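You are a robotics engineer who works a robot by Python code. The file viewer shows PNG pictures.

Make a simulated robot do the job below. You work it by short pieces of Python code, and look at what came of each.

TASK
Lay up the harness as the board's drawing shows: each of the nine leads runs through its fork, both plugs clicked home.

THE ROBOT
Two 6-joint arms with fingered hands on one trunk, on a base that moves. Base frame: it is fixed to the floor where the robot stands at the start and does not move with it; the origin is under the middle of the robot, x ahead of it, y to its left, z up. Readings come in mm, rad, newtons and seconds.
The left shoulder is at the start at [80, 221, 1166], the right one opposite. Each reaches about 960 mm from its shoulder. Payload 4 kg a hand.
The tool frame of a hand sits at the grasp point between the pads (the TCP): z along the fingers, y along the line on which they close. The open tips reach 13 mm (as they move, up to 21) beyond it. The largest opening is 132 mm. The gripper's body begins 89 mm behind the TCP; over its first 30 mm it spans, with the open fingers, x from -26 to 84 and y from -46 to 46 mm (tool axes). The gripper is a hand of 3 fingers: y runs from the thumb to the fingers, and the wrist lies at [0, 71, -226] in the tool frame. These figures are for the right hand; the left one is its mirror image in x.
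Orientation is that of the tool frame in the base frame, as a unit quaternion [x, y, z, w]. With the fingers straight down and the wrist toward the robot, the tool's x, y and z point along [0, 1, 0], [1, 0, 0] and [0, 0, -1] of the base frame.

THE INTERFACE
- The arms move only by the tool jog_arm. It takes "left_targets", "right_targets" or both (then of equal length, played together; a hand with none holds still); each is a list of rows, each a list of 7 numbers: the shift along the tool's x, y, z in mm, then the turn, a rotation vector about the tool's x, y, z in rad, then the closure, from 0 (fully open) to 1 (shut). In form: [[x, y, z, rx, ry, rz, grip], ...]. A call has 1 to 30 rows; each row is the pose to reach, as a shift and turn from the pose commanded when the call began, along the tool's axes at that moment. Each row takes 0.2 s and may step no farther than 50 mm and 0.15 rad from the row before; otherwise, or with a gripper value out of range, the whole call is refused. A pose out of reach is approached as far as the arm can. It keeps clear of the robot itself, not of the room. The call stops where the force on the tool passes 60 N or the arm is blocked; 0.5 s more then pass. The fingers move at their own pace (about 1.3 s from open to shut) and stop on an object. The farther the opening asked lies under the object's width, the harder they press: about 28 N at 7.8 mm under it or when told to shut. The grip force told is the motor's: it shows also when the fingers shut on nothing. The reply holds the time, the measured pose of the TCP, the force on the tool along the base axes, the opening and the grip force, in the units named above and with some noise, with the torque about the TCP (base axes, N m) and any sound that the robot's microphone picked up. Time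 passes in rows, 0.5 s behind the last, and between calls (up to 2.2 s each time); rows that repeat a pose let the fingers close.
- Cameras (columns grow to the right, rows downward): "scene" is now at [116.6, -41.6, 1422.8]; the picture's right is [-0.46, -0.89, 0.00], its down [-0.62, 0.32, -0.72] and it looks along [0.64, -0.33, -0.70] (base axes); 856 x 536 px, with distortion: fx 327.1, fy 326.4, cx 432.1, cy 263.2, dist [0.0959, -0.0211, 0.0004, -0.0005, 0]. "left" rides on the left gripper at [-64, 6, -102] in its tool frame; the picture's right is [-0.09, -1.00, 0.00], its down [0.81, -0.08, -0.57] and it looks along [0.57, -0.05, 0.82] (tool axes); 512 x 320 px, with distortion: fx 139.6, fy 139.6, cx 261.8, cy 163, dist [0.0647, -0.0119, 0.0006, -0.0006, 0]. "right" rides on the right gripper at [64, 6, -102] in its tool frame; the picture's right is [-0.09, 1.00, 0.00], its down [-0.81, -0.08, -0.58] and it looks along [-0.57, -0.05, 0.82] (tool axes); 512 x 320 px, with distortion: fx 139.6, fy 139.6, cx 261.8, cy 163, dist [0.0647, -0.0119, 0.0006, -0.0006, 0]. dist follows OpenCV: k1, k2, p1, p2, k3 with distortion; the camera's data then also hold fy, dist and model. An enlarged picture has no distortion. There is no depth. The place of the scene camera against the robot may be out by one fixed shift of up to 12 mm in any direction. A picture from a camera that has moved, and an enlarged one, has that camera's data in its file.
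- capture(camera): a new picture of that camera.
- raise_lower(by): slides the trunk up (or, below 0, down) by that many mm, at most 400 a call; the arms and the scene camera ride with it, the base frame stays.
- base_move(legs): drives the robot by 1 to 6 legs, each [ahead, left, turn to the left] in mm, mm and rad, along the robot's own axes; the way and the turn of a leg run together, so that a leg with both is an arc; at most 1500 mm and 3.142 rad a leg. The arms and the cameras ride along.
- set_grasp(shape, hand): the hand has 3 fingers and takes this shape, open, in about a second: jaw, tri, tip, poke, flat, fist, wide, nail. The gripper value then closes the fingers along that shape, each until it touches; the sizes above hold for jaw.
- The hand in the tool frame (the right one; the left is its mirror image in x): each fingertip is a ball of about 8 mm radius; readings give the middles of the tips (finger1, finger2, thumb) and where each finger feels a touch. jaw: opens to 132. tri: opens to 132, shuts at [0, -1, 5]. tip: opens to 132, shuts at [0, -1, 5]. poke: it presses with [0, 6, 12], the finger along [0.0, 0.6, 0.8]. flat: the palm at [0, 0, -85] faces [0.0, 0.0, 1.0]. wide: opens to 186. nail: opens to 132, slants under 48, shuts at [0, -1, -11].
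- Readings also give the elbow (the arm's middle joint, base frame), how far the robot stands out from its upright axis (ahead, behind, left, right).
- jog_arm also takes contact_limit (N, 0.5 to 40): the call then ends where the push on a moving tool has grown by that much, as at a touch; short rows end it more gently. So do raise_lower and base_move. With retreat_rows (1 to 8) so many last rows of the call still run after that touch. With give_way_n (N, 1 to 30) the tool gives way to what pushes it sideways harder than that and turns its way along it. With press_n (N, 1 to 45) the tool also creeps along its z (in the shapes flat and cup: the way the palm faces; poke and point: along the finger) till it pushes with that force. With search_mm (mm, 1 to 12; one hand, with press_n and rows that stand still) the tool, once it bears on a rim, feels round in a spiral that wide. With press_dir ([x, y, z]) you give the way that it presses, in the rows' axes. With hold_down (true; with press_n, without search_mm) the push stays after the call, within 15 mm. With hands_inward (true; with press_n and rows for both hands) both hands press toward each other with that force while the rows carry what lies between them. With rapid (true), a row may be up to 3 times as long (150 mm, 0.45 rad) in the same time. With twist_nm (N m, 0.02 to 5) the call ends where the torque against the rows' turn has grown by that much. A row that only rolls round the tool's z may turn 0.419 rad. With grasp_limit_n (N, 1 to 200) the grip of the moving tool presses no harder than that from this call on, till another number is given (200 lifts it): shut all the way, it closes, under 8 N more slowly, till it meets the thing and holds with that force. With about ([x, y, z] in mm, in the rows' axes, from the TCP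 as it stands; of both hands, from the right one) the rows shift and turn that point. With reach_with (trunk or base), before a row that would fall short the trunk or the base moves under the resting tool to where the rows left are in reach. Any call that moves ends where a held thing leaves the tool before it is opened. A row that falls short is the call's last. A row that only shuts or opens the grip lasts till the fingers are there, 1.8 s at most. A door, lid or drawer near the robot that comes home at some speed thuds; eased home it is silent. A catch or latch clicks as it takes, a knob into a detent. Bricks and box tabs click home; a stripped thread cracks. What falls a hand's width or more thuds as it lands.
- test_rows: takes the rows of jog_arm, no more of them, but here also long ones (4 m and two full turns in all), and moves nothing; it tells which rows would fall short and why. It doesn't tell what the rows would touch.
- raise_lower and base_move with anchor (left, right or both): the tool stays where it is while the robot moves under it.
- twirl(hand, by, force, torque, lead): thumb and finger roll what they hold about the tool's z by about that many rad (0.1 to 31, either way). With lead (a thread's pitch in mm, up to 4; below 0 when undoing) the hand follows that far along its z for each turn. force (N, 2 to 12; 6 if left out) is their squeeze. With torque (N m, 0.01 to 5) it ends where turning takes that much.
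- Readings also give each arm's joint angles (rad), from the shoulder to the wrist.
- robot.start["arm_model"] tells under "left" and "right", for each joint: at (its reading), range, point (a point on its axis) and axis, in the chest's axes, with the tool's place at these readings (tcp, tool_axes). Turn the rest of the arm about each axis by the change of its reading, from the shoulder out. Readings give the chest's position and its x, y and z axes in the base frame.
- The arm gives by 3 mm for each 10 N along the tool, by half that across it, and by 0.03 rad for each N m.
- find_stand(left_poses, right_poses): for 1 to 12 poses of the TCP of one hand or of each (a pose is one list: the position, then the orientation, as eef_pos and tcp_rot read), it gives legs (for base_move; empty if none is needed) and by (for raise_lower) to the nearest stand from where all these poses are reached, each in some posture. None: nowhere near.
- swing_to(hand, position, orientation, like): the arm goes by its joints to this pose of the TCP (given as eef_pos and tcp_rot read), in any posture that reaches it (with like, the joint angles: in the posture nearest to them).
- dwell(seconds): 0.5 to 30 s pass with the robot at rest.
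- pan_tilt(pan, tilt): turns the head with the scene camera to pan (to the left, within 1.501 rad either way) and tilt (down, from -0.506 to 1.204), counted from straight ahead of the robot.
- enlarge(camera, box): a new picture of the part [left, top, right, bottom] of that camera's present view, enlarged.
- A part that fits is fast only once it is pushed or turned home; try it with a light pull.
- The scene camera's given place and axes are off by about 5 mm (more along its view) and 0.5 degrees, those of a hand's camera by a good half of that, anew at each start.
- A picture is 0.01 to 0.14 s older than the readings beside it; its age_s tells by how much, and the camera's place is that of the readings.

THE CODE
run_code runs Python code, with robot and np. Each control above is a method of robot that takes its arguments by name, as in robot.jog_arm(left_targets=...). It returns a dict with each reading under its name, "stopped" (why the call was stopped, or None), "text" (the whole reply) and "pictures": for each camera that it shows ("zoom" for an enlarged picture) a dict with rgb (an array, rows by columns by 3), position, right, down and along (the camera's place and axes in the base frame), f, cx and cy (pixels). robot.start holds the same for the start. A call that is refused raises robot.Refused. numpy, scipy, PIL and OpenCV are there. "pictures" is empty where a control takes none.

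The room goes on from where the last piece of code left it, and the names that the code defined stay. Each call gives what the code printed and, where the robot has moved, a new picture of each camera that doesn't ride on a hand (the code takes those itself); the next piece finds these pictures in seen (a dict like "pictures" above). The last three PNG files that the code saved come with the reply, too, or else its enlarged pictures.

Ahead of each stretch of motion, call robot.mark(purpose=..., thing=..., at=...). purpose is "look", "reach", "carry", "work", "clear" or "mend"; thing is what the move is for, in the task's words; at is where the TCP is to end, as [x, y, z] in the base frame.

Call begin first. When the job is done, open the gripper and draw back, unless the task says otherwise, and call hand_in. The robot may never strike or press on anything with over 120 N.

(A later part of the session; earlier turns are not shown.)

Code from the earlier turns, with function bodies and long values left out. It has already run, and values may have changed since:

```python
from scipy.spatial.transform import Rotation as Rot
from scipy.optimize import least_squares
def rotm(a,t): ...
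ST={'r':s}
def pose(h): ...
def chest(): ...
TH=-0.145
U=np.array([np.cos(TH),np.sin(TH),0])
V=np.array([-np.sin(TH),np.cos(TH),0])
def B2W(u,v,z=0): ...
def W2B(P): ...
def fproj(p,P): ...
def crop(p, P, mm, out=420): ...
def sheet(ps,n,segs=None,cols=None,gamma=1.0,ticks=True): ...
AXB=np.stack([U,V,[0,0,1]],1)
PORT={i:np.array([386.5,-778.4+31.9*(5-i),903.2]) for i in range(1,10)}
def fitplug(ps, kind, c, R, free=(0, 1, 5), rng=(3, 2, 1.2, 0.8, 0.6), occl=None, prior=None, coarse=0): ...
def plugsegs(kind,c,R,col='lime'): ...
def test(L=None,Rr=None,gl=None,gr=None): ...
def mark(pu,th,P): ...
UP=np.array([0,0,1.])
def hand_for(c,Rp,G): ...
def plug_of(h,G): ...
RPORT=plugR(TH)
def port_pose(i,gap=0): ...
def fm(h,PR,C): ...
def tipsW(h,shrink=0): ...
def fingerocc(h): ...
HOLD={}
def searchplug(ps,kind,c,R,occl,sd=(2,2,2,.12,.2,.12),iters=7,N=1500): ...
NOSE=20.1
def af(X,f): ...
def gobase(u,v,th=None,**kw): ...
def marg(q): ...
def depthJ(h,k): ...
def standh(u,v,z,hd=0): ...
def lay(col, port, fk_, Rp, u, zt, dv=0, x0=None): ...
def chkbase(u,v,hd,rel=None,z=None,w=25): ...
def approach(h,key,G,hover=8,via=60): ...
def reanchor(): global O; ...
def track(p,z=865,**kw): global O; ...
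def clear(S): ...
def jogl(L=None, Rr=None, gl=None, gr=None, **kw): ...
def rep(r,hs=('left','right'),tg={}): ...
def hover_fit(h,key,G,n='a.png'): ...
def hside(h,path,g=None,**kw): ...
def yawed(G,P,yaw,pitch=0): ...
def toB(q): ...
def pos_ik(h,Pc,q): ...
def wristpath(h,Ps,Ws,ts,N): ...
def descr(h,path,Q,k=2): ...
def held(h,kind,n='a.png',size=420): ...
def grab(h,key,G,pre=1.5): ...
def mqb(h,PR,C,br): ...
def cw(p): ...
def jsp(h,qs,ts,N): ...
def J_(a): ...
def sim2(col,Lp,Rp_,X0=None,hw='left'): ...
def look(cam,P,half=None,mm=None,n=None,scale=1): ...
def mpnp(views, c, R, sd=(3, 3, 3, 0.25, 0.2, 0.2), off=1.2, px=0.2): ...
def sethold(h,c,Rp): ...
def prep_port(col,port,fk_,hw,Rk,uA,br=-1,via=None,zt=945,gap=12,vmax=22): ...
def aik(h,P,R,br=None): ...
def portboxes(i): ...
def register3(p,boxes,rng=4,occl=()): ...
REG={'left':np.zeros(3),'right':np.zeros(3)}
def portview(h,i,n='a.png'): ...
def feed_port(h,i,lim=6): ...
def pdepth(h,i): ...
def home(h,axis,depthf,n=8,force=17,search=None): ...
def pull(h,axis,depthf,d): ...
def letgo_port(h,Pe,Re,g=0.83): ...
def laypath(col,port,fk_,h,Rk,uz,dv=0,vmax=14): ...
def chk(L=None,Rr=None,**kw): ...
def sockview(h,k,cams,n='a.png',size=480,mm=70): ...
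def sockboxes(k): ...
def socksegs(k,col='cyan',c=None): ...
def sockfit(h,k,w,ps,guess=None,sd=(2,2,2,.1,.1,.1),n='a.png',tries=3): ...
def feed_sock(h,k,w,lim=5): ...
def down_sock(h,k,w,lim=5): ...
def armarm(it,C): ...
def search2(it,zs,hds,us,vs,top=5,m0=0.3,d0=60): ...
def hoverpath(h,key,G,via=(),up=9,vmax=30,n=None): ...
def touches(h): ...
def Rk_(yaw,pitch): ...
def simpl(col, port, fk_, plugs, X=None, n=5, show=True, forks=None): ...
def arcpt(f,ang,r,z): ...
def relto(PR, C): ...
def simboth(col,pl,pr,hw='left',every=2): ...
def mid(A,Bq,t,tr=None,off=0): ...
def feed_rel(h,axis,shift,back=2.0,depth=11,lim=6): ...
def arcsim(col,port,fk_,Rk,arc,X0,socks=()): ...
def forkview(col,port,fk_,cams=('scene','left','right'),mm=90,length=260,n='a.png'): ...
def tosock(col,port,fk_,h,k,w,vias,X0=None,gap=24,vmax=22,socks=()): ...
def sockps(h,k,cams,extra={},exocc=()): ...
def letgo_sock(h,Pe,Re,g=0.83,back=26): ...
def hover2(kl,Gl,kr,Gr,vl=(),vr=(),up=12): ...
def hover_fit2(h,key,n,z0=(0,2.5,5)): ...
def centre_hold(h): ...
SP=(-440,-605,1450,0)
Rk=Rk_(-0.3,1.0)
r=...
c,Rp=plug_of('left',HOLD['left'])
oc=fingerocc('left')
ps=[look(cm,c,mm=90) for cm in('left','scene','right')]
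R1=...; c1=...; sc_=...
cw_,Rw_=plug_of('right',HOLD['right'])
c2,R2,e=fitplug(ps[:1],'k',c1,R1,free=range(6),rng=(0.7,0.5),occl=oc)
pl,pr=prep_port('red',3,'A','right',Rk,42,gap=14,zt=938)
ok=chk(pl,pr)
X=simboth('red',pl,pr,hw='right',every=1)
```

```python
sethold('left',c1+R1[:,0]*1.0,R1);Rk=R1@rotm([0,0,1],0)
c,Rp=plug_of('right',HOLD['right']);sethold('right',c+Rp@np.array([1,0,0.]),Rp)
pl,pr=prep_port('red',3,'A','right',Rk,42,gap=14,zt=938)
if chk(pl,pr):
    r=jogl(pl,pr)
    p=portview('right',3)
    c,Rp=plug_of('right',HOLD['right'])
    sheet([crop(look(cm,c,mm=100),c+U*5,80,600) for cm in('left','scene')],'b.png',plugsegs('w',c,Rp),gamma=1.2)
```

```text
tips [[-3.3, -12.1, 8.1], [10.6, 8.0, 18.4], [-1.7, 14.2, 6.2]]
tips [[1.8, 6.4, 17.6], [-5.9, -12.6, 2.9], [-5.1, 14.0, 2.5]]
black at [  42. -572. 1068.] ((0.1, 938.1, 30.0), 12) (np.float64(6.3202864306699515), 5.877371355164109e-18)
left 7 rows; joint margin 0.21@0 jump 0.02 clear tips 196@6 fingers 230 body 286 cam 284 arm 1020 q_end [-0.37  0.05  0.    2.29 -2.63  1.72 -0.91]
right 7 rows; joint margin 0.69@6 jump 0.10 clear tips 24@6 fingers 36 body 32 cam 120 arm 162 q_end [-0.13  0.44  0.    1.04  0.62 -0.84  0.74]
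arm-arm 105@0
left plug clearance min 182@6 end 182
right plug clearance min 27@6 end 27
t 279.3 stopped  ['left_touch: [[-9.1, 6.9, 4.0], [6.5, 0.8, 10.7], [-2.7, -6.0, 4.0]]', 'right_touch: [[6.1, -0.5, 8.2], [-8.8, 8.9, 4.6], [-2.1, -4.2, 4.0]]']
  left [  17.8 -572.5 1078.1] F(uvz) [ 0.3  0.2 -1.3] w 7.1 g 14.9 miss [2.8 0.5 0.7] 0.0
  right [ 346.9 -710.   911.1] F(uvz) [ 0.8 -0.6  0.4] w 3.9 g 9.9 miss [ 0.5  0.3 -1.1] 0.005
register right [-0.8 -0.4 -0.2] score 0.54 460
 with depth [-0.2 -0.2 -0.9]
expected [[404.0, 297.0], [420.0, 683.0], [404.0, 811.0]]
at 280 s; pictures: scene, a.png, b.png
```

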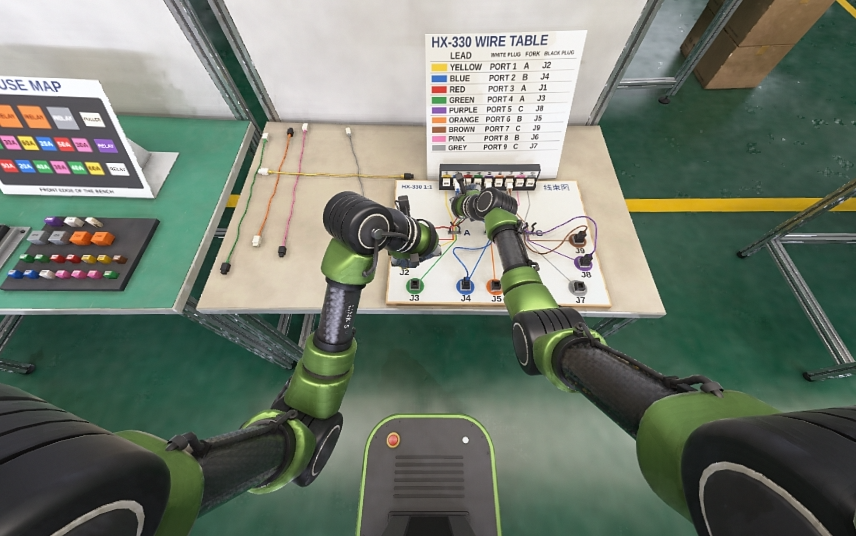

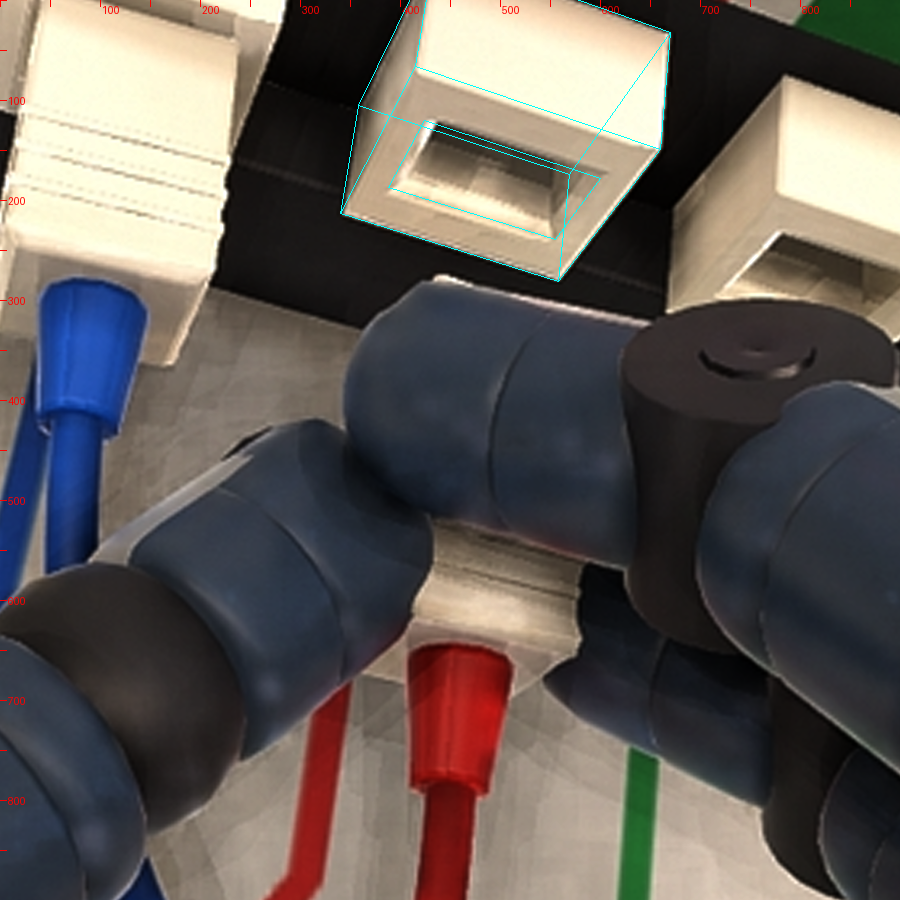

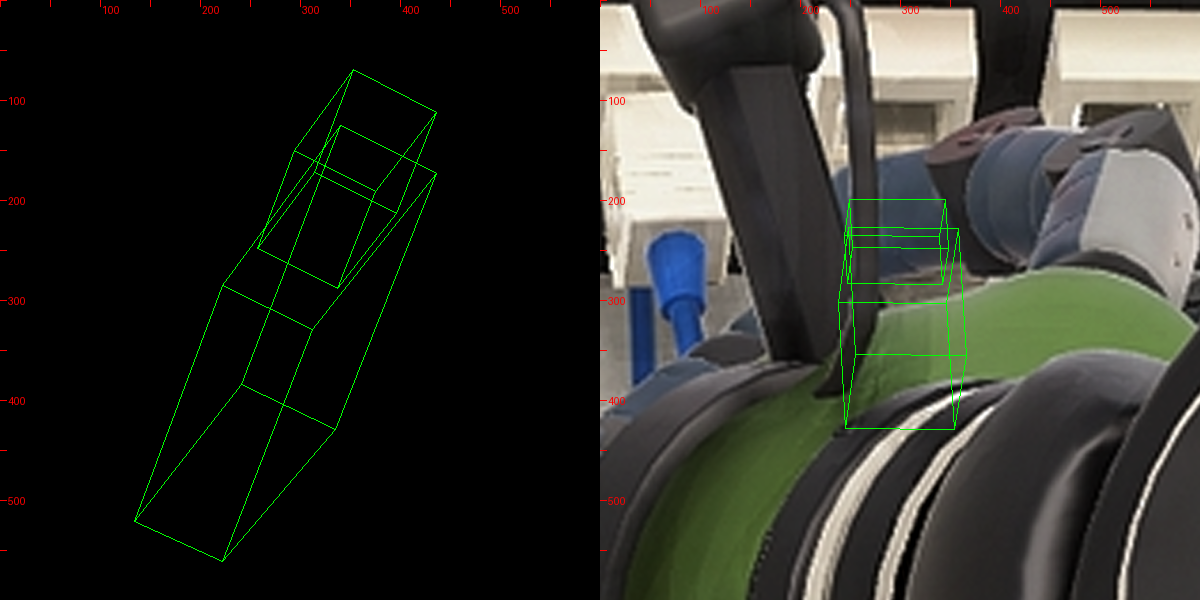

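```python
c,Rp=plug_of('right',HOLD['right'])
pts=[((19.4,6.3,3.4),(439,276)),((-11,0,0),(461,670)),((-21,0,0),(450,783))]
lines=[((-11,-7,7),(-11,7,7),[(425,621),(555,654)])]
c1,R1=mpnp([(p,pts,lines)],c,Rp,sd=(2.5,2.5,1.5,.1,.08,.1))
sheet([p],'b.png',plugsegs('w',c1,R1),gamma=1.5)
sethold('right',c1,R1);touches('right');print(ST['r']['right_fingertips'])
held('left','k');
```

```text
pnp d [ 2.5 -2.8 -0.1] [0.084, -0.033, 0.039] off [] sd [0.64 0.35 1.15 0.07 0.02 0.02] res [ 0.   0.1 -0.  -0.5 -0.   0.6  0.  -0.1]
tips [[1.5, 11.4, 15.6], [-8.1, -10.5, 3.7], [-6.2, 15.8, 3.0]]
right contacts on plug [[2.1, 9.9, 8.3], [-7.9, -4.5, 4.3], [-6.4, 10.1, 3.2]]
[[11.5, 1.5, 3.4], [-12.1, 13.8, 5.8], [0.4, -9.2, 3.4]]
at 280 s; pictures: b.png, a.png
```

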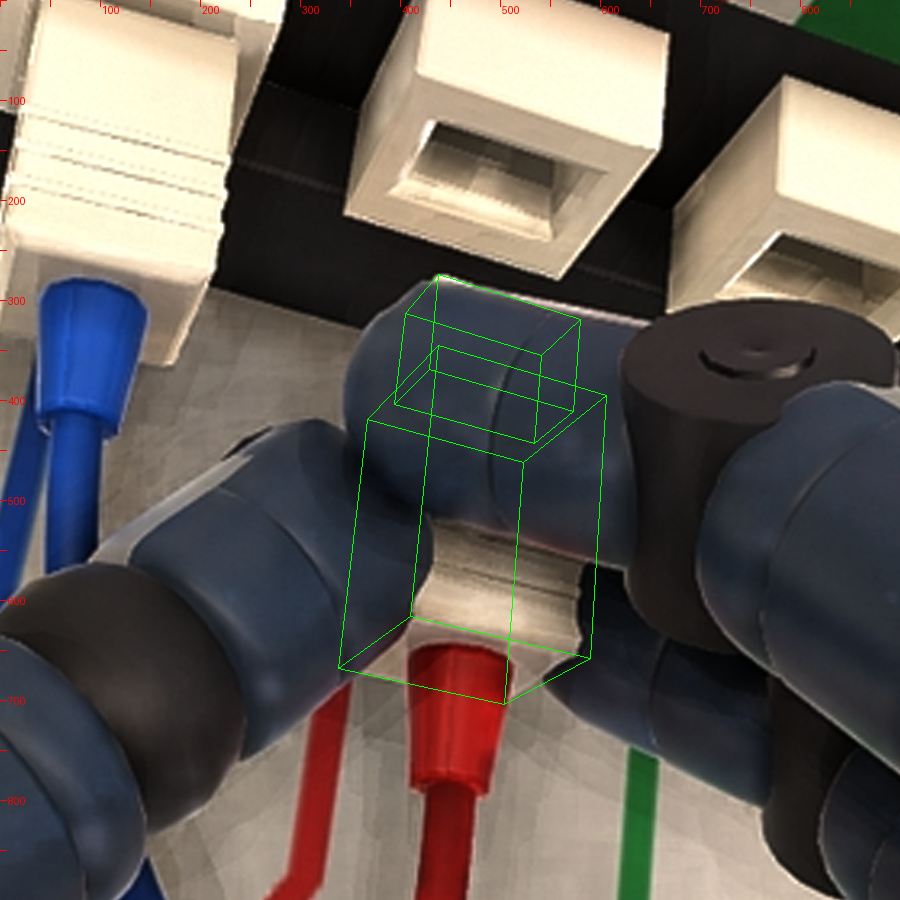

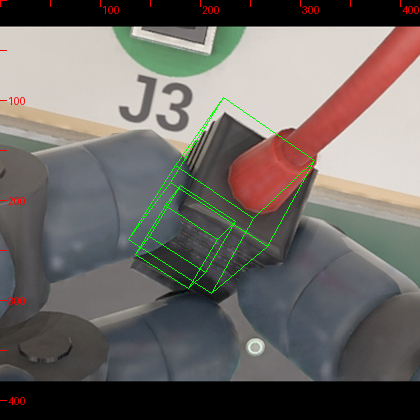

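```python
mark('work','red lead white plug into port 3',hand_for(*port_pose(3),HOLD['right'])[0])
r=feed_port('right',3)
c,Rp=plug_of('right',HOLD['right']);print(W2B(c+Rp[:,0]*NOSE+REG['right'])-PORT[3], r['left_grip_width'])
p=portview('right',3)
```

```text
t 283.0 stopped stopped in row 15 (right hand): the force on the tool changed by as much as ['right_touch: [-, [-8.7, 9.9, 5.3], [-1.6, -1.4, 3.1]]']
  right [ 362.6 -705.8  913.5] F(uvz) [-1.  -0.5  0.5] w 2.7 g 22.4 miss [-7.1  0.5  0.6] 0.004
depth 3.9
[3.88 0.44 0.56] 7.7
register right [ 0.2 -0.7  0.3] score 0.59 186
 with depth [ 0.6 -1.1 -0.5]
expected [[407.0, 295.0], [431.0, 685.0], [420.0, 813.0]]
at 283 s; pictures: scene, a.png
```

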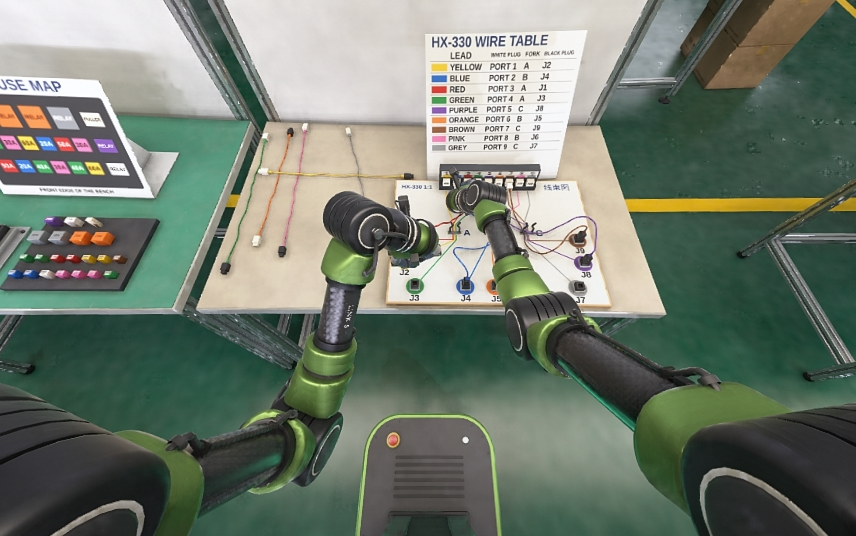

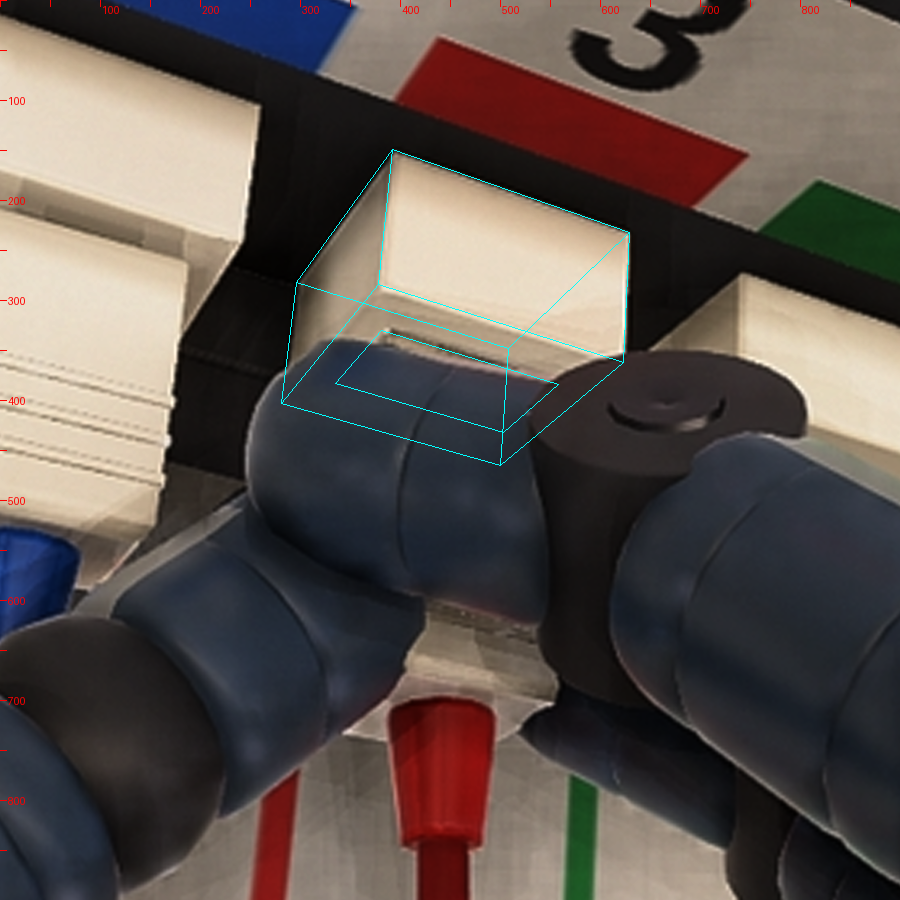

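```python
c,Rp=plug_of('right',HOLD['right'])
z=look('right',c+U*8,mm=60);zz=dict(z);zz['position']=z['position']+REG['right']
q=crop(zz,B2W(*PORT[3])-U*10,46,900);sheet([q],'a.png',None,gamma=1.2)
print(ST['r']['right_fingertips']);touches('right')
pts=[((-11,0,0),(443,722)),((-21,0,0),(441,836))]
lines=[((-11,-7,7),(-11,7,7),[(415,672),(545,698)])]
c1,R1=mpnp([(p,pts,lines)],c,Rp,sd=(2.5,2.5,2.5,.15,.15,.1))
print(W2B(c1+R1[:,0]*NOSE+REG['right'])-PORT[3])
sheet([p],'b.png',plugsegs('w',c1,R1),gamma=1.5)
```

```text
[[11.3, -1.3, 0.8], [-12.4, 15.2, 6.7], [-0.1, -5.4, 2.0]]
right contacts on plug [[-7.1, -5.4, 4.5], [-6.5, 8.1, 5.4]]
pnp d [-1.3 -2.6 -4.5] [-0.037, 0.111, 0.013] off [] sd [0.77 1.09 2.33 0.08 0.04 0.03] res [ 0.  -0.3 -0.   0.3 -0.  -0. ]
[ 3.29 -2.81 -5.73]
at 283 s; pictures: a.png, b.png
```

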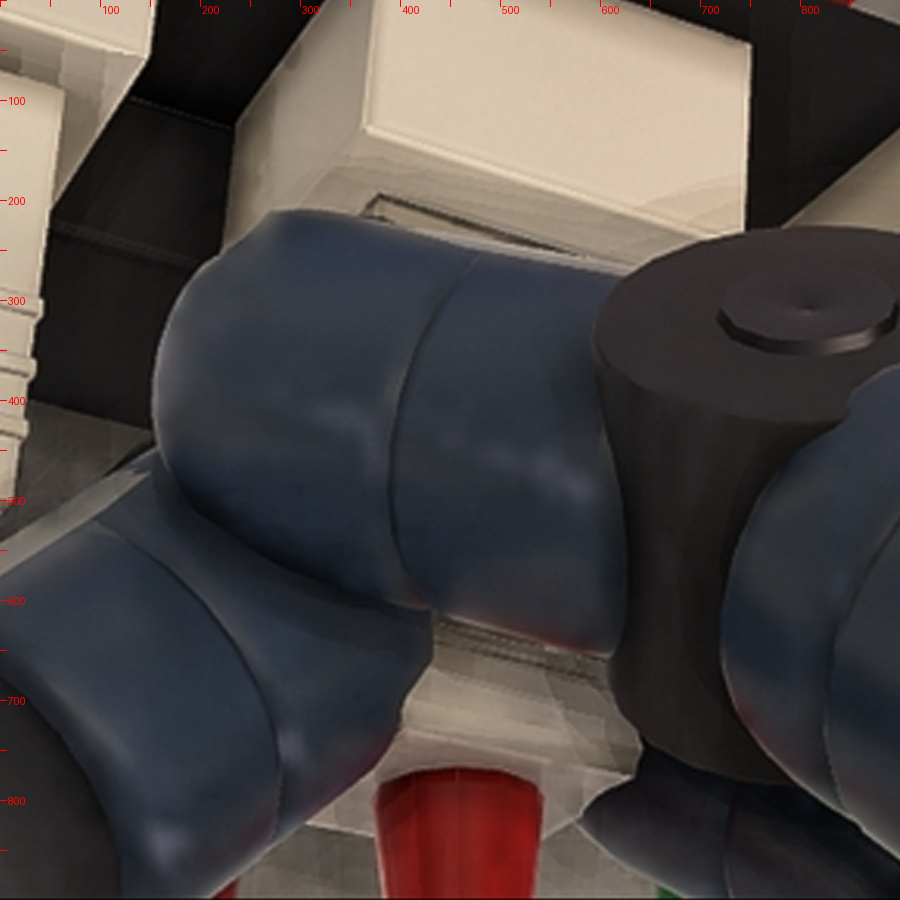

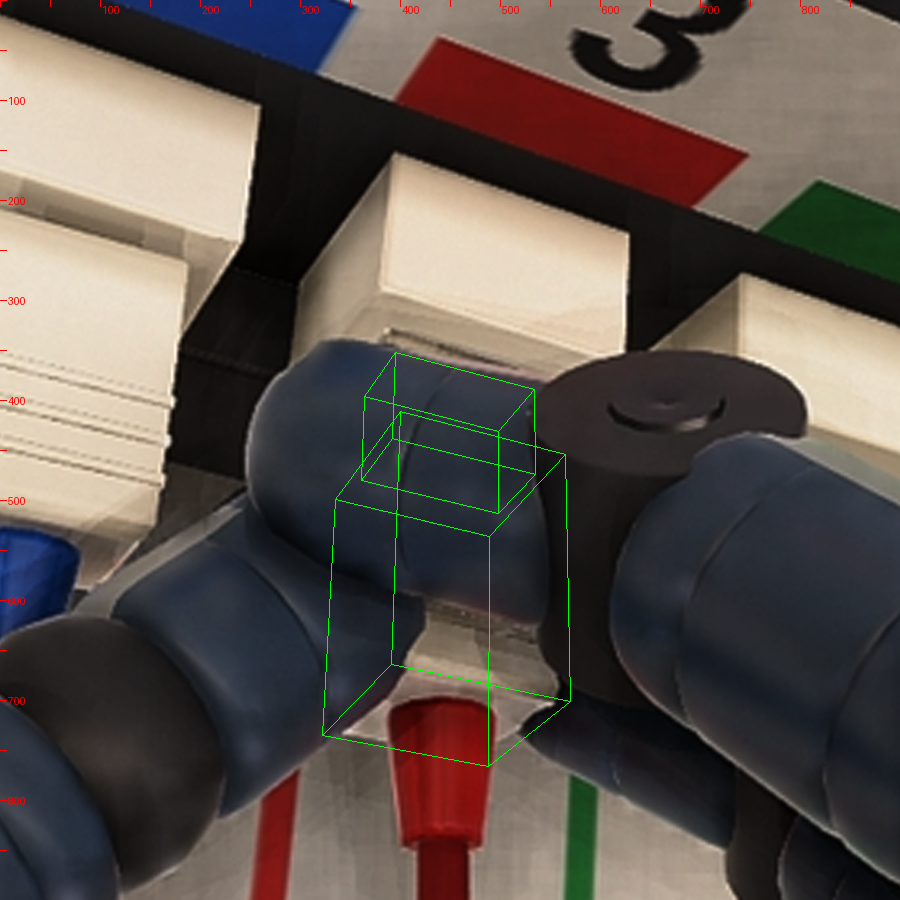

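```python
c,Rp=plug_of('right',HOLD['right']);nose=B2W(*PORT[3])-REG['right']+U*1.0;sethold('right',nose-RPORT[:,0]*NOSE,RPORT)
P,R=pose('right')
r=hside('right',[(P+U*d,R) for d in np.arange(1,9.5,1.0)],contact_limit=7);print(pdepth('right',3),r['left_grip_width'])
p=portview('right',3);touches('right')
```

```text
tips [[2.6, 13.8, 16.6], [-3.6, -12.4, 4.5], [-3.4, 12.0, 6.1]]
t 285.0 stopped stopped in row 7 (right hand): the force on the tool changed by as much as  ['right_touch: [-, [-9.4, 12.5, 5.6], [0.1, -1.9, 3.3]]']
  right [ 363.  -705.9  913.1] F(uvz) [-2.2 -1.  -0.1] w 2.4 g 22.4 miss [-8.6 -0.  -0.4] 0.005
1.3578776546535583 7.7
register right [-0.6 -0.8  0.1] score 0.59 195
 with depth [-0.1 -1.2 -0.9]
expected [[406.0, 296.0], [430.0, 688.0], [419.0, 817.0]]
right contacts on plug [[-3.2, -8.5, 6.0], [-1.7, 8.8, 7.2]]
at 285 s; pictures: scene, a.png
```

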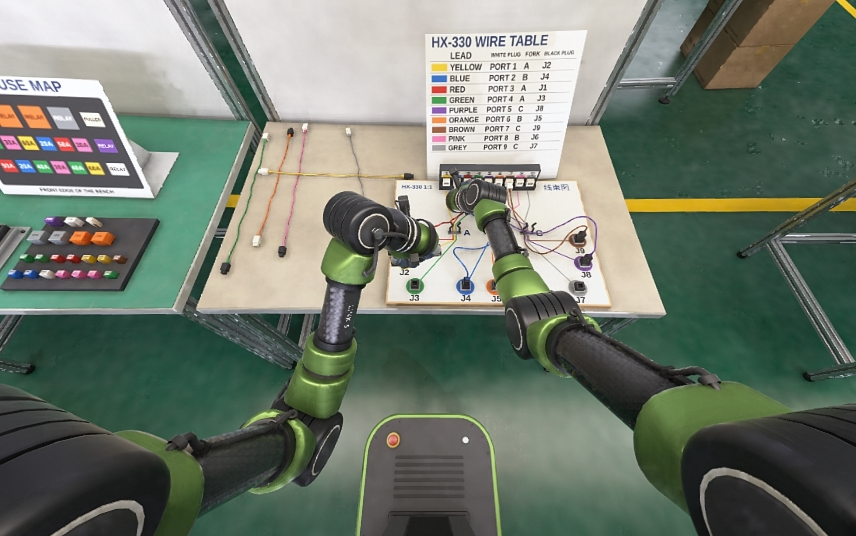

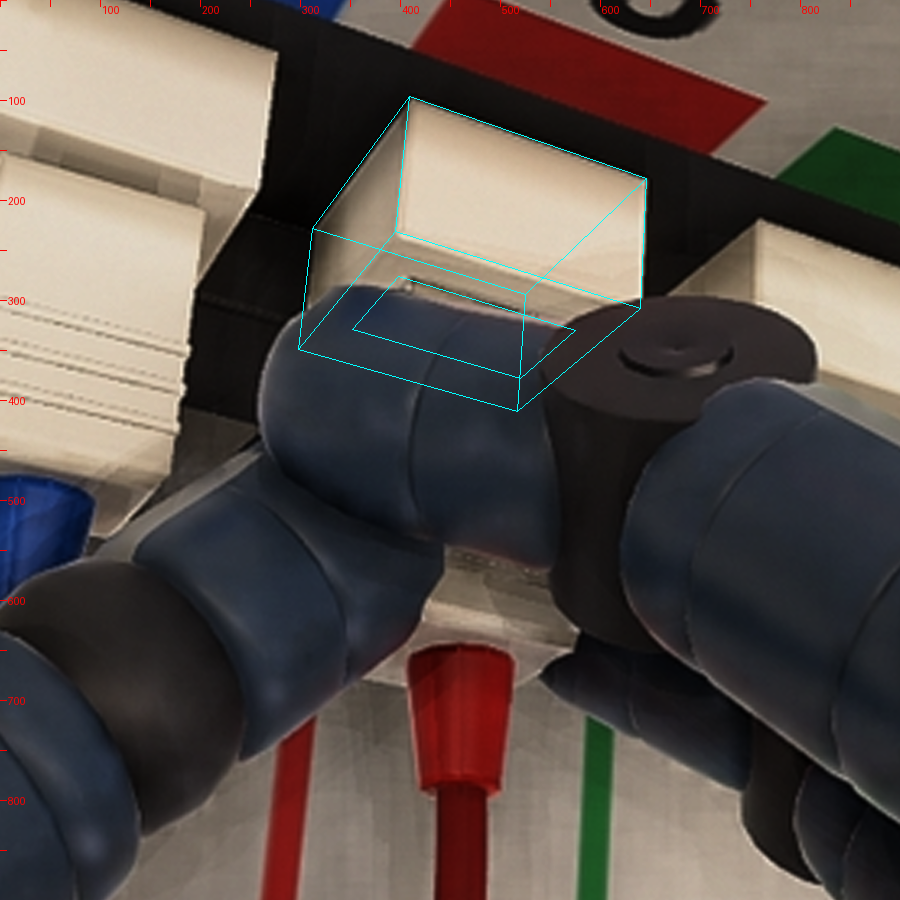

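```python
def inport(h,i,p,base,end,rear=None):
    q=dict(p);q['position']=p['position']+REG[h];P0=B2W(*PORT[i])
    def mk(x):
        R_=RPORT@Rot.from_rotvec([x[3],x[1],x[2]]).as_matrix();return P0+R_[:,0]*(x[0]-NOSE),R_
    def res(x):
        c,R_=mk(x);a=fproj(q,c+np.array([(-11,0,0),(-21,0,0)])@R_.T);return np.r_[(a[0]-base)/4,(a[1]-end)/4,x[1]/.06,x[2]/.1,x[3]/.05]
    so=least_squares(res,np.array([3.,0,0,0]));x=so.x;print('depth %.1f pitch %.3f yaw %.3f'%tuple(x[:3]),'res',(so.fun[:4]*4).round())
    c,R_=mk(x);sheet([q],'a.png',plugsegs('w',c,R_),gamma=1.3);return c-REG[h],R_
c1,R1=inport('right',3,p,(462,668),(461,787))
```

```text
depth 2.7 pitch 0.010 yaw 0.074 res [-1. -5.  0.  5.]
at 285 s; pictures: a.png
```

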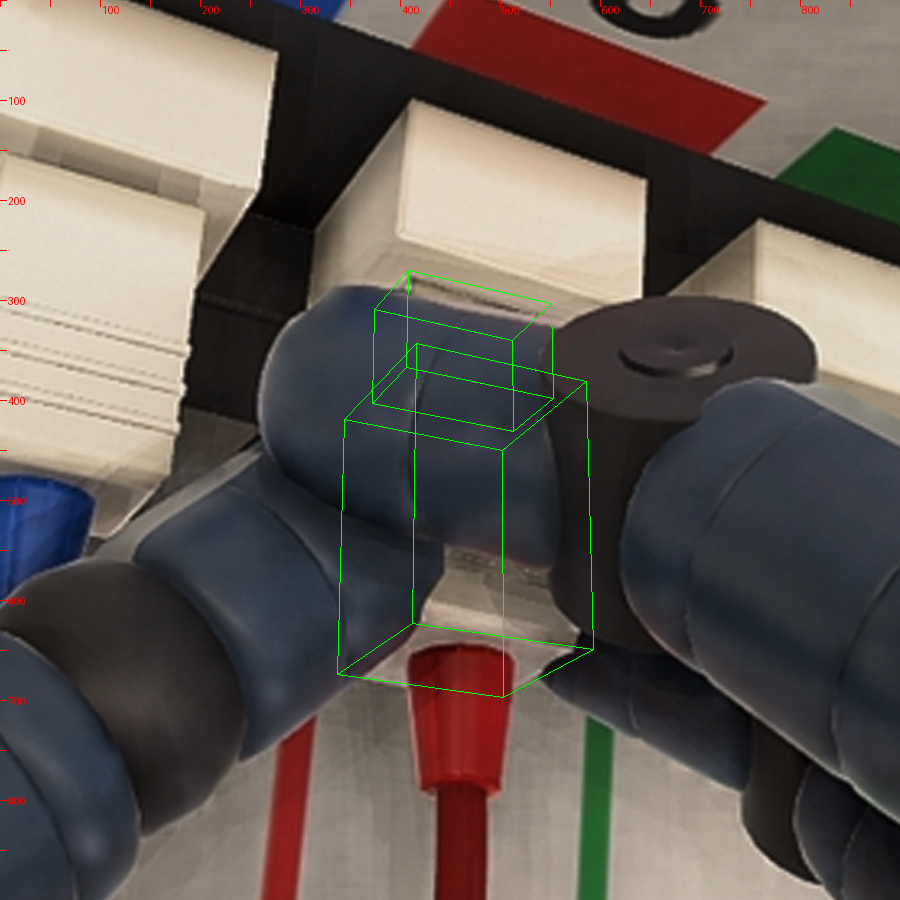

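```python
sethold('right',c1,R1)
def home2(h,axis,depthf,sh,n=8,force=17):
    P,R=pose(h)
    r=hside(h,[(P+sh,R)]*n,press_n=force,press_dir=(R.T@axis).tolist());print('depth',depthf())
    if 'snap' not in r['text'] and 'click' not in r['text']: return False
    f=-np.array(r[h+'_contact_force'])@axis;return pull(h,axis,depthf,(f+4.0)/(1.62 if abs(axis[2])<.5 else 1.6))
ok=home2('right',U,lambda:round(pdepth('right',3),1),V*1.6);print(ok,ST['r']['left_grip_width'])
p=portview('right',3)
```

```text
tips [[1.5, 14.9, 15.6], [-6.6, -10.8, 3.5], [-4.5, 13.5, 5.1]]
t 286.7 stopped  ['right_mean force: [-15.11, -2.03, 1.89]', 'right_touch: [-, [-9.0, 11.6, 5.8], [-0.3, -2.4, 2.8]]']
  right [ 363.4 -706.5  912.4] F(uvz) [-17.1  -4.5   2.5] w 2.7 g 22.0 miss [ 0.4 -2.2 -0.7] 0.011
depth 3.0
False 7.7
register right [-1.1 -0.1 -0.4] score 0.55 224
 with depth [-1.1  0.1 -0.5]
expected [[388.0, 298.0], [442.0, 690.0], [442.0, 820.0]]
at 287 s; pictures: scene, a.png
```

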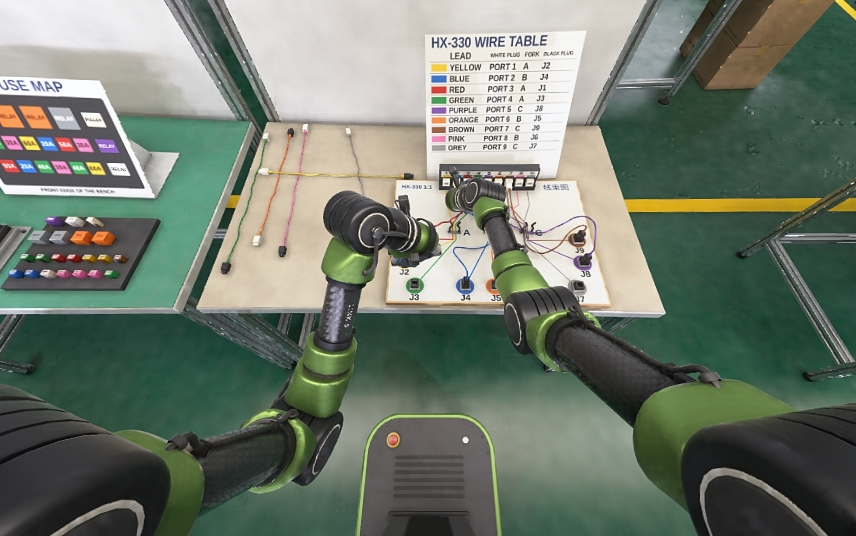

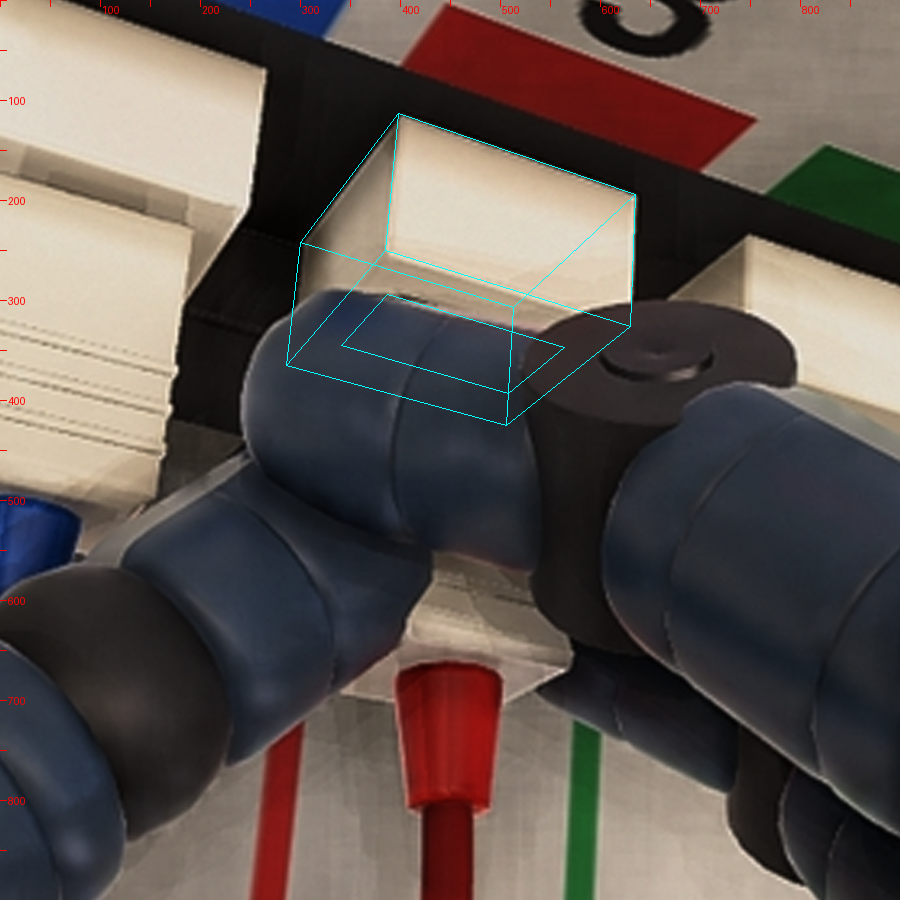

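```python
c,Rp=plug_of('right',HOLD['right'])
z=look('right',c-U*6,mm=60);zz=dict(z);zz['position']=z['position']+REG['right']
q=crop(zz,c-U*9+REG['right'],34,900)
def enh(q,lo=None,hi=None,g=1.0):
    a=q['rgb'].astype(float);lo=np.percentile(a,2) if lo is None else lo;hi=np.percentile(a,99.5) if hi is None else hi
    o=dict(q);o['rgb']=(255*np.clip((a-lo)/(hi-lo),0,1)**g).astype(np.uint8);return o
sheet([enh(q,g=0.9)],'a.png',None)
cL,RL=port_pose(3,6.5);sheet([enh(q,g=0.9)],'b.png',plugsegs('w',cL,RL))
print(ST['r']['right_fingertips'],ST['r']['right_ft_torque'])
print(W2B(z['position']))
```

```text
[[11.3, -1.3, 0.8], [-12.2, 16.0, 6.3], [-0.2, -5.9, 0.6]] [-0.05, 0.1, -0.14]
[ 322.76 -667.21 1012.83]
at 287 s; pictures: a.png, b.png
```

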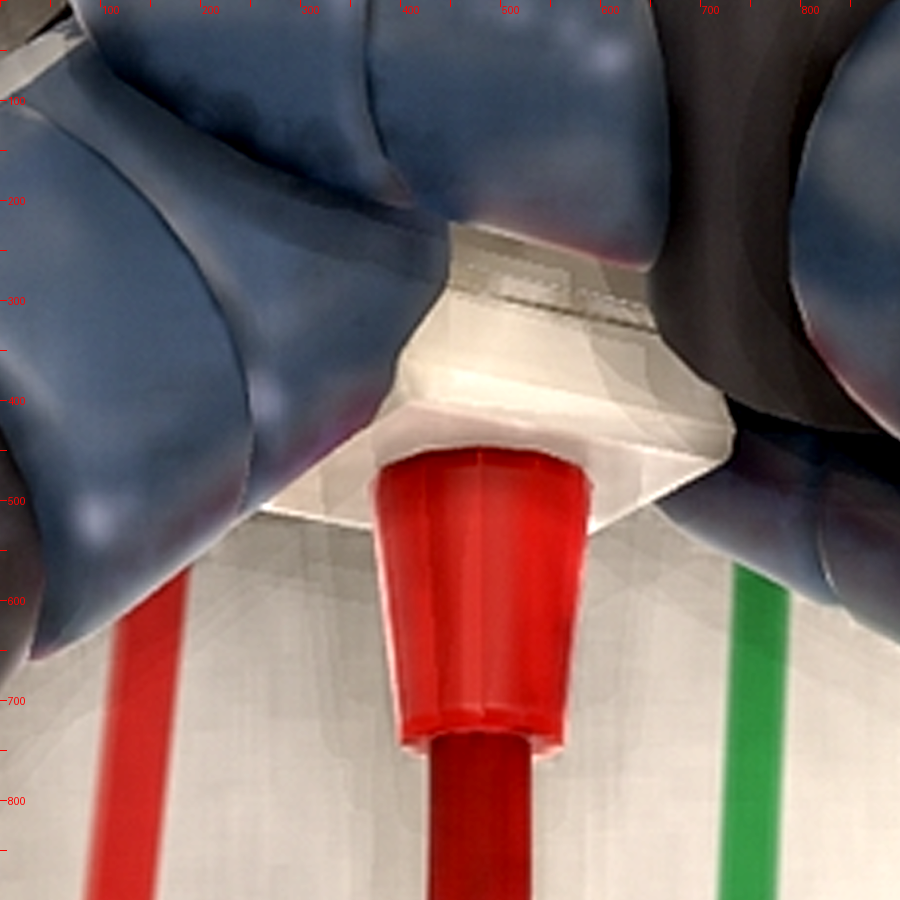

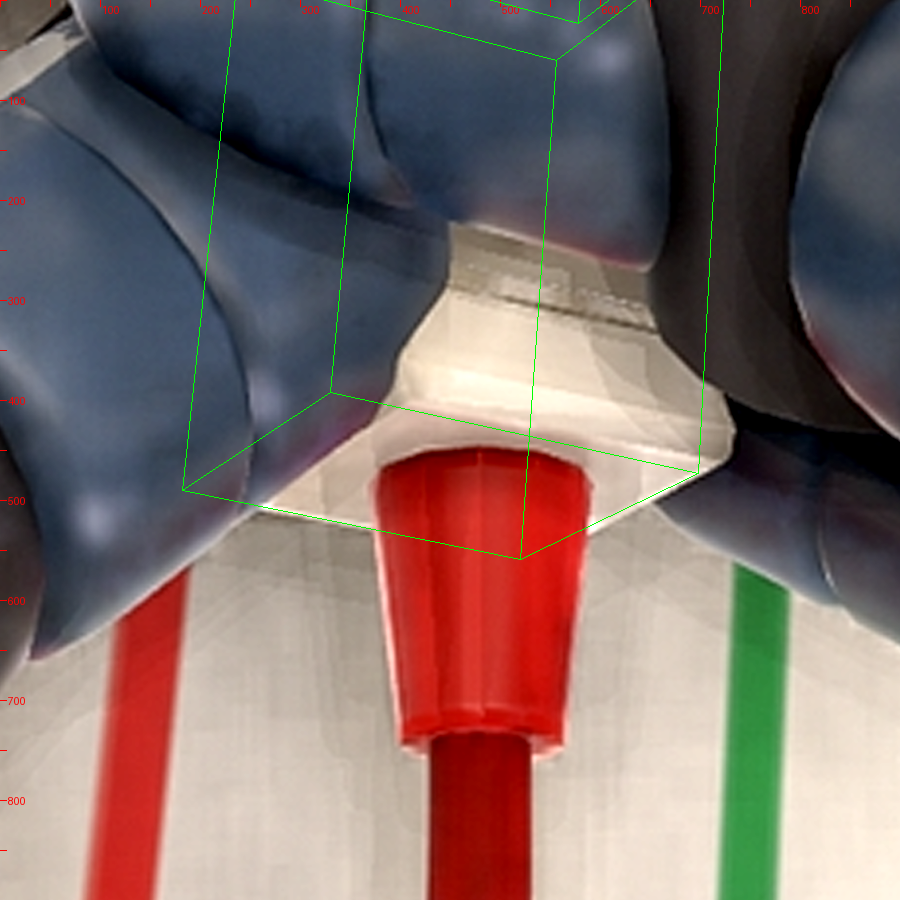

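```python
P,R=pose('right');z=look('right',P,mm=150);q=crop(z,P-R[:,2]*8,120,900)
tips=np.array(ST['r']['right_fingertips']);sg=[]
for t,s in zip(tips,(1,1,-1)):
    for b,col in((.5,'yellow'),(.7,'lime'),(.9,'red')):
        sg.append((P+R@t,P+R@(t+np.array([0,s*np.sin(b),-np.cos(b)])*30),col))
sheet([enh(q,g=0.8)],'a.png',sg)
c=B2W(*PORT[3])-U*20;sheet([crop(look('scene',c,mm=110),c,90,600)],'b.png',None)
print((AXB.T@R).round(2))
```

```text
[[ 0.57  0.14  0.81]
 [ 0.45 -0.88 -0.17]
 [ 0.68  0.46 -0.57]]
at 287 s; pictures: a.png, b.png
```

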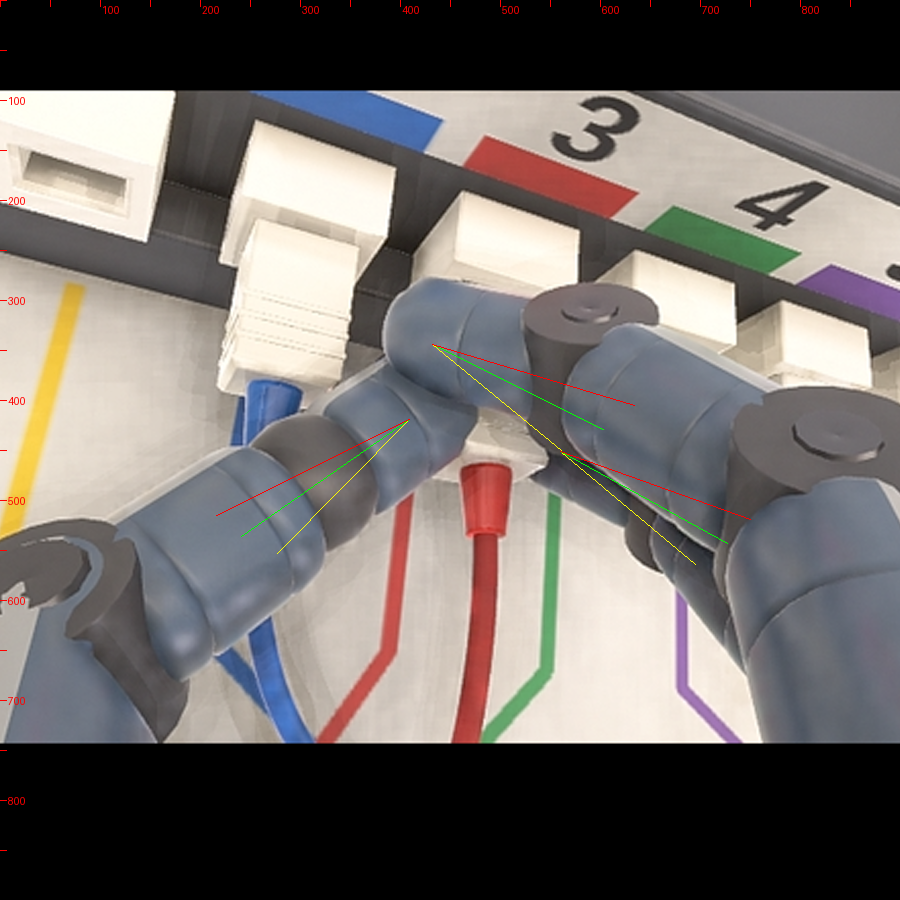

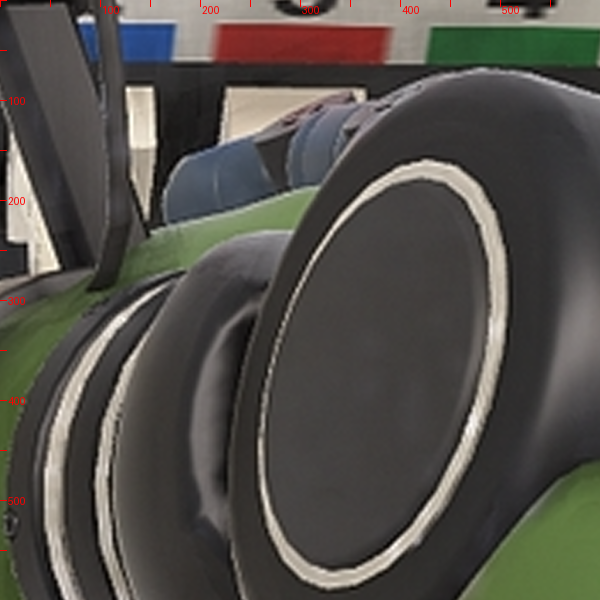

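```python
c,Rp=plug_of('right',HOLD['right']);P,R=pose('right');off=-U*8-V*1.2
y=R[:,1];Rn=rotm([0,0,1],0.15)@R
tl=np.array([[12,8.5,5.],[-12,8.5,5.],[0,-9.4,3.4]]);mid_t=(tl[1]+tl[2])/2
print('tip line',(AXB.T@Rn@(tl[2]-tl[1])).round(1))
cA=B2W(*PORT[3])-REG['right']+U*(3.0-NOSE)     # aligned plug centre at 3 mm depth
Pn=cA-U*(11+12)+UP*2.3-Rn@mid_t
print('move',(AXB.T@(Pn-P)).round(1),[(AXB.T@(Pn+Rn@t-cA)).round(1).tolist() for t in tl])
path=[(P+off*0.7+y*1.5,R),(P+off+y*3.5,R),(P+off+y*4.5,R),(P+off+y*4.5-U*2,R),mid((P+off+y*4.5,R),(Pn+off,Rn),.5,.4,UP*1.5),(Pn+off,Rn),(Pn+off,Rn)]
chk(None,[(Pn,Rn)])
```

```text
tip line [-0.1 21.6  0.9]
move [-16.2  -5.1   0.3] [[-10.9, 2.0, 18.3], [-22.9, -10.8, 1.9], [-23.1, 10.8, 2.7]]
right 1 rows; joint margin 0.71@0 jump 0.00 clear tips 22@0 fingers 35 body 34 cam 122 arm 173 q_end [-0.12  0.47  0.    1.01  0.58 -0.96  0.67]
arm-arm 120@0
right plug clearance min 28@0 end 28
at 287 s; pictures: none, as the robot has not moved
```

```python
mark('mend','red lead white plug',Pn)
r=hside('right',path,[1,1,0.905,0.905,0.905,0.905,0.905])
print(r['right_fingertips'],r['left_grip_width'])
z=look('right',cA,mm=135);zr=register3(z,portboxes(3),occl=fingerocc('right'));REG['right']=zr['position']-z['position']
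p=crop(z,cA+U*3,72,900);q=dict(p);q['position']=p['position']+REG['right']
sheet([q],'a.png',plugsegs('w',*port_pose(3,6.1)),gamma=1.3)
```

```text
t 289.3 stopped  []
  right [ 347.4 -711.   912.8] F(uvz) [0.4 0.4 0.3] w 11.6 g 0.1 miss [8.2 1.9 0.1] 0.014
[[11.5, 13.7, 4.4], [-11.6, 13.8, 5.6], [-0.2, -15.8, 4.2]] 7.1
register right [-0.4 -0.5 -0. ] score 0.51 287
 with depth [-0.4 -0.3 -0.4]
at 289 s; pictures: scene, a.png
```

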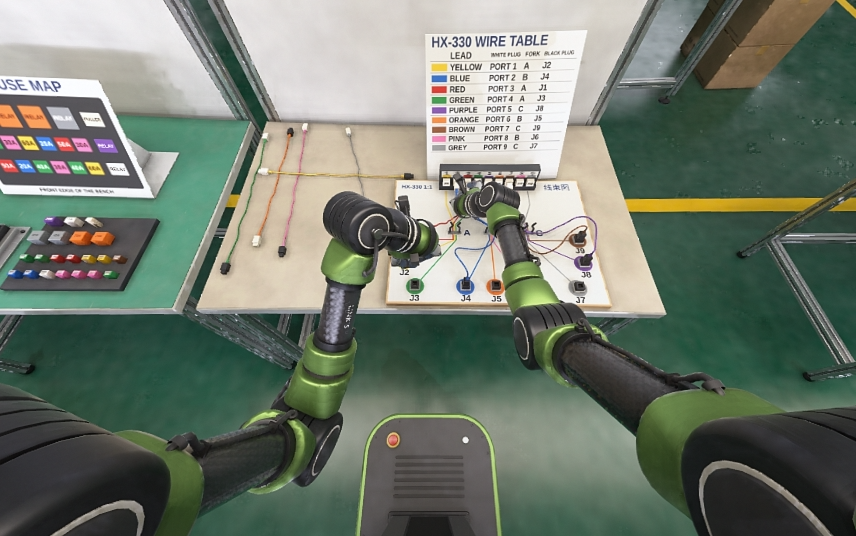

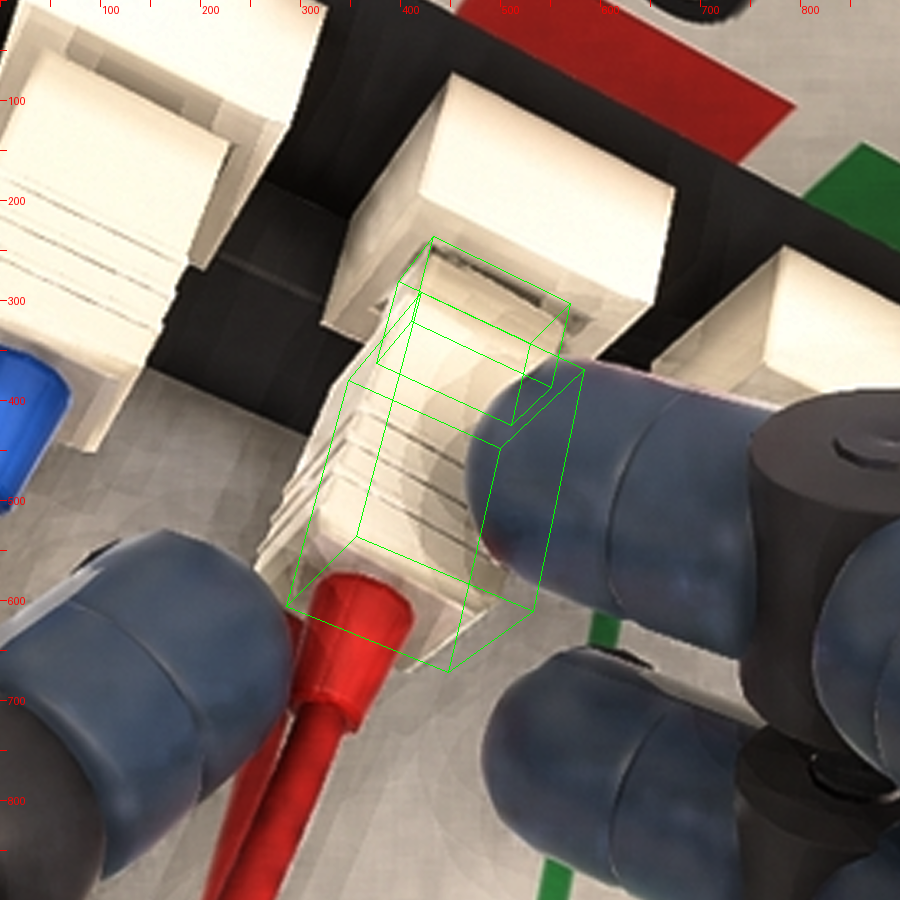

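```python
def inport2(h,i,p,pts,lines=()):
    q=dict(p);q['position']=p['position']+REG[h];P0=B2W(*PORT[i])
    def mk(x):
        R_=RPORT@Rot.from_rotvec([x[3],x[1],x[2]]).as_matrix();return P0+R_[:,0]*(x[0]-NOSE)+V*x[4]+UP*x[5],R_
    def res(x):
        c,R_=mk(x);o=[]
        for m,xy in pts:o+=list((fproj(q,c+R_@np.array(m,float))[0]-xy)/4)
        for m1,m2,xys in lines:
            a,b=fproj(q,c+np.array([m1,m2],float)@R_.T);t=(b-a)/np.linalg.norm(b-a);o+=[(t[0]*(w[1]-a[1])-t[1]*(w[0]-a[0]))/3 for w in xys]
        return np.r_[o,x[1]/.12,x[2]/.15,x[3]/.04,x[4]/.3,x[5]/.3]
    so=least_squares(res,np.array([3.,0,0,0,0,0]));x=so.x;print('depth %.1f pitch %.3f yaw %.3f roll %.3f'%tuple(x[:4]),'res',(so.fun[:-5]*4).round(),'sd',np.sqrt(np.diag(np.linalg.inv(so.jac.T@so.jac)))[:3].round(2))
    c,R_=mk(x);sheet([q],'a.png',plugsegs('w',c,R_),gamma=1.3);return c-REG[h],R_
c1,R1=inport2('right',3,p,[((-11,0,0),(366,605)),((-21,0,0),(325,705))],[((11,-7,7),(11,7,7),[(420,287),(500,325)]),((-11,-7,7),(-11,7,7),[(340,540),(470,603)])])
print([(AXB.T@(t-(c1-R1[:,0]*11))).round(1).tolist() for t,_ in tipsW('right')],(AXB.T@(c1-R1[:,0]*11-(cA-U*11))).round(1))
```

```text
depth 4.3 pitch -0.113 yaw -0.082 roll -0.015 res [  4. -10.   1.   3.  -0.   7.  -1.   1.] sd [0.47 0.03 0.01]
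[[-0.0, -4.6, 24.0], [-10.3, -17.0, 7.4], [-13.7, 14.2, 2.4]] [ 0.8  2.6 -3.1]
at 289 s; pictures: a.png
```

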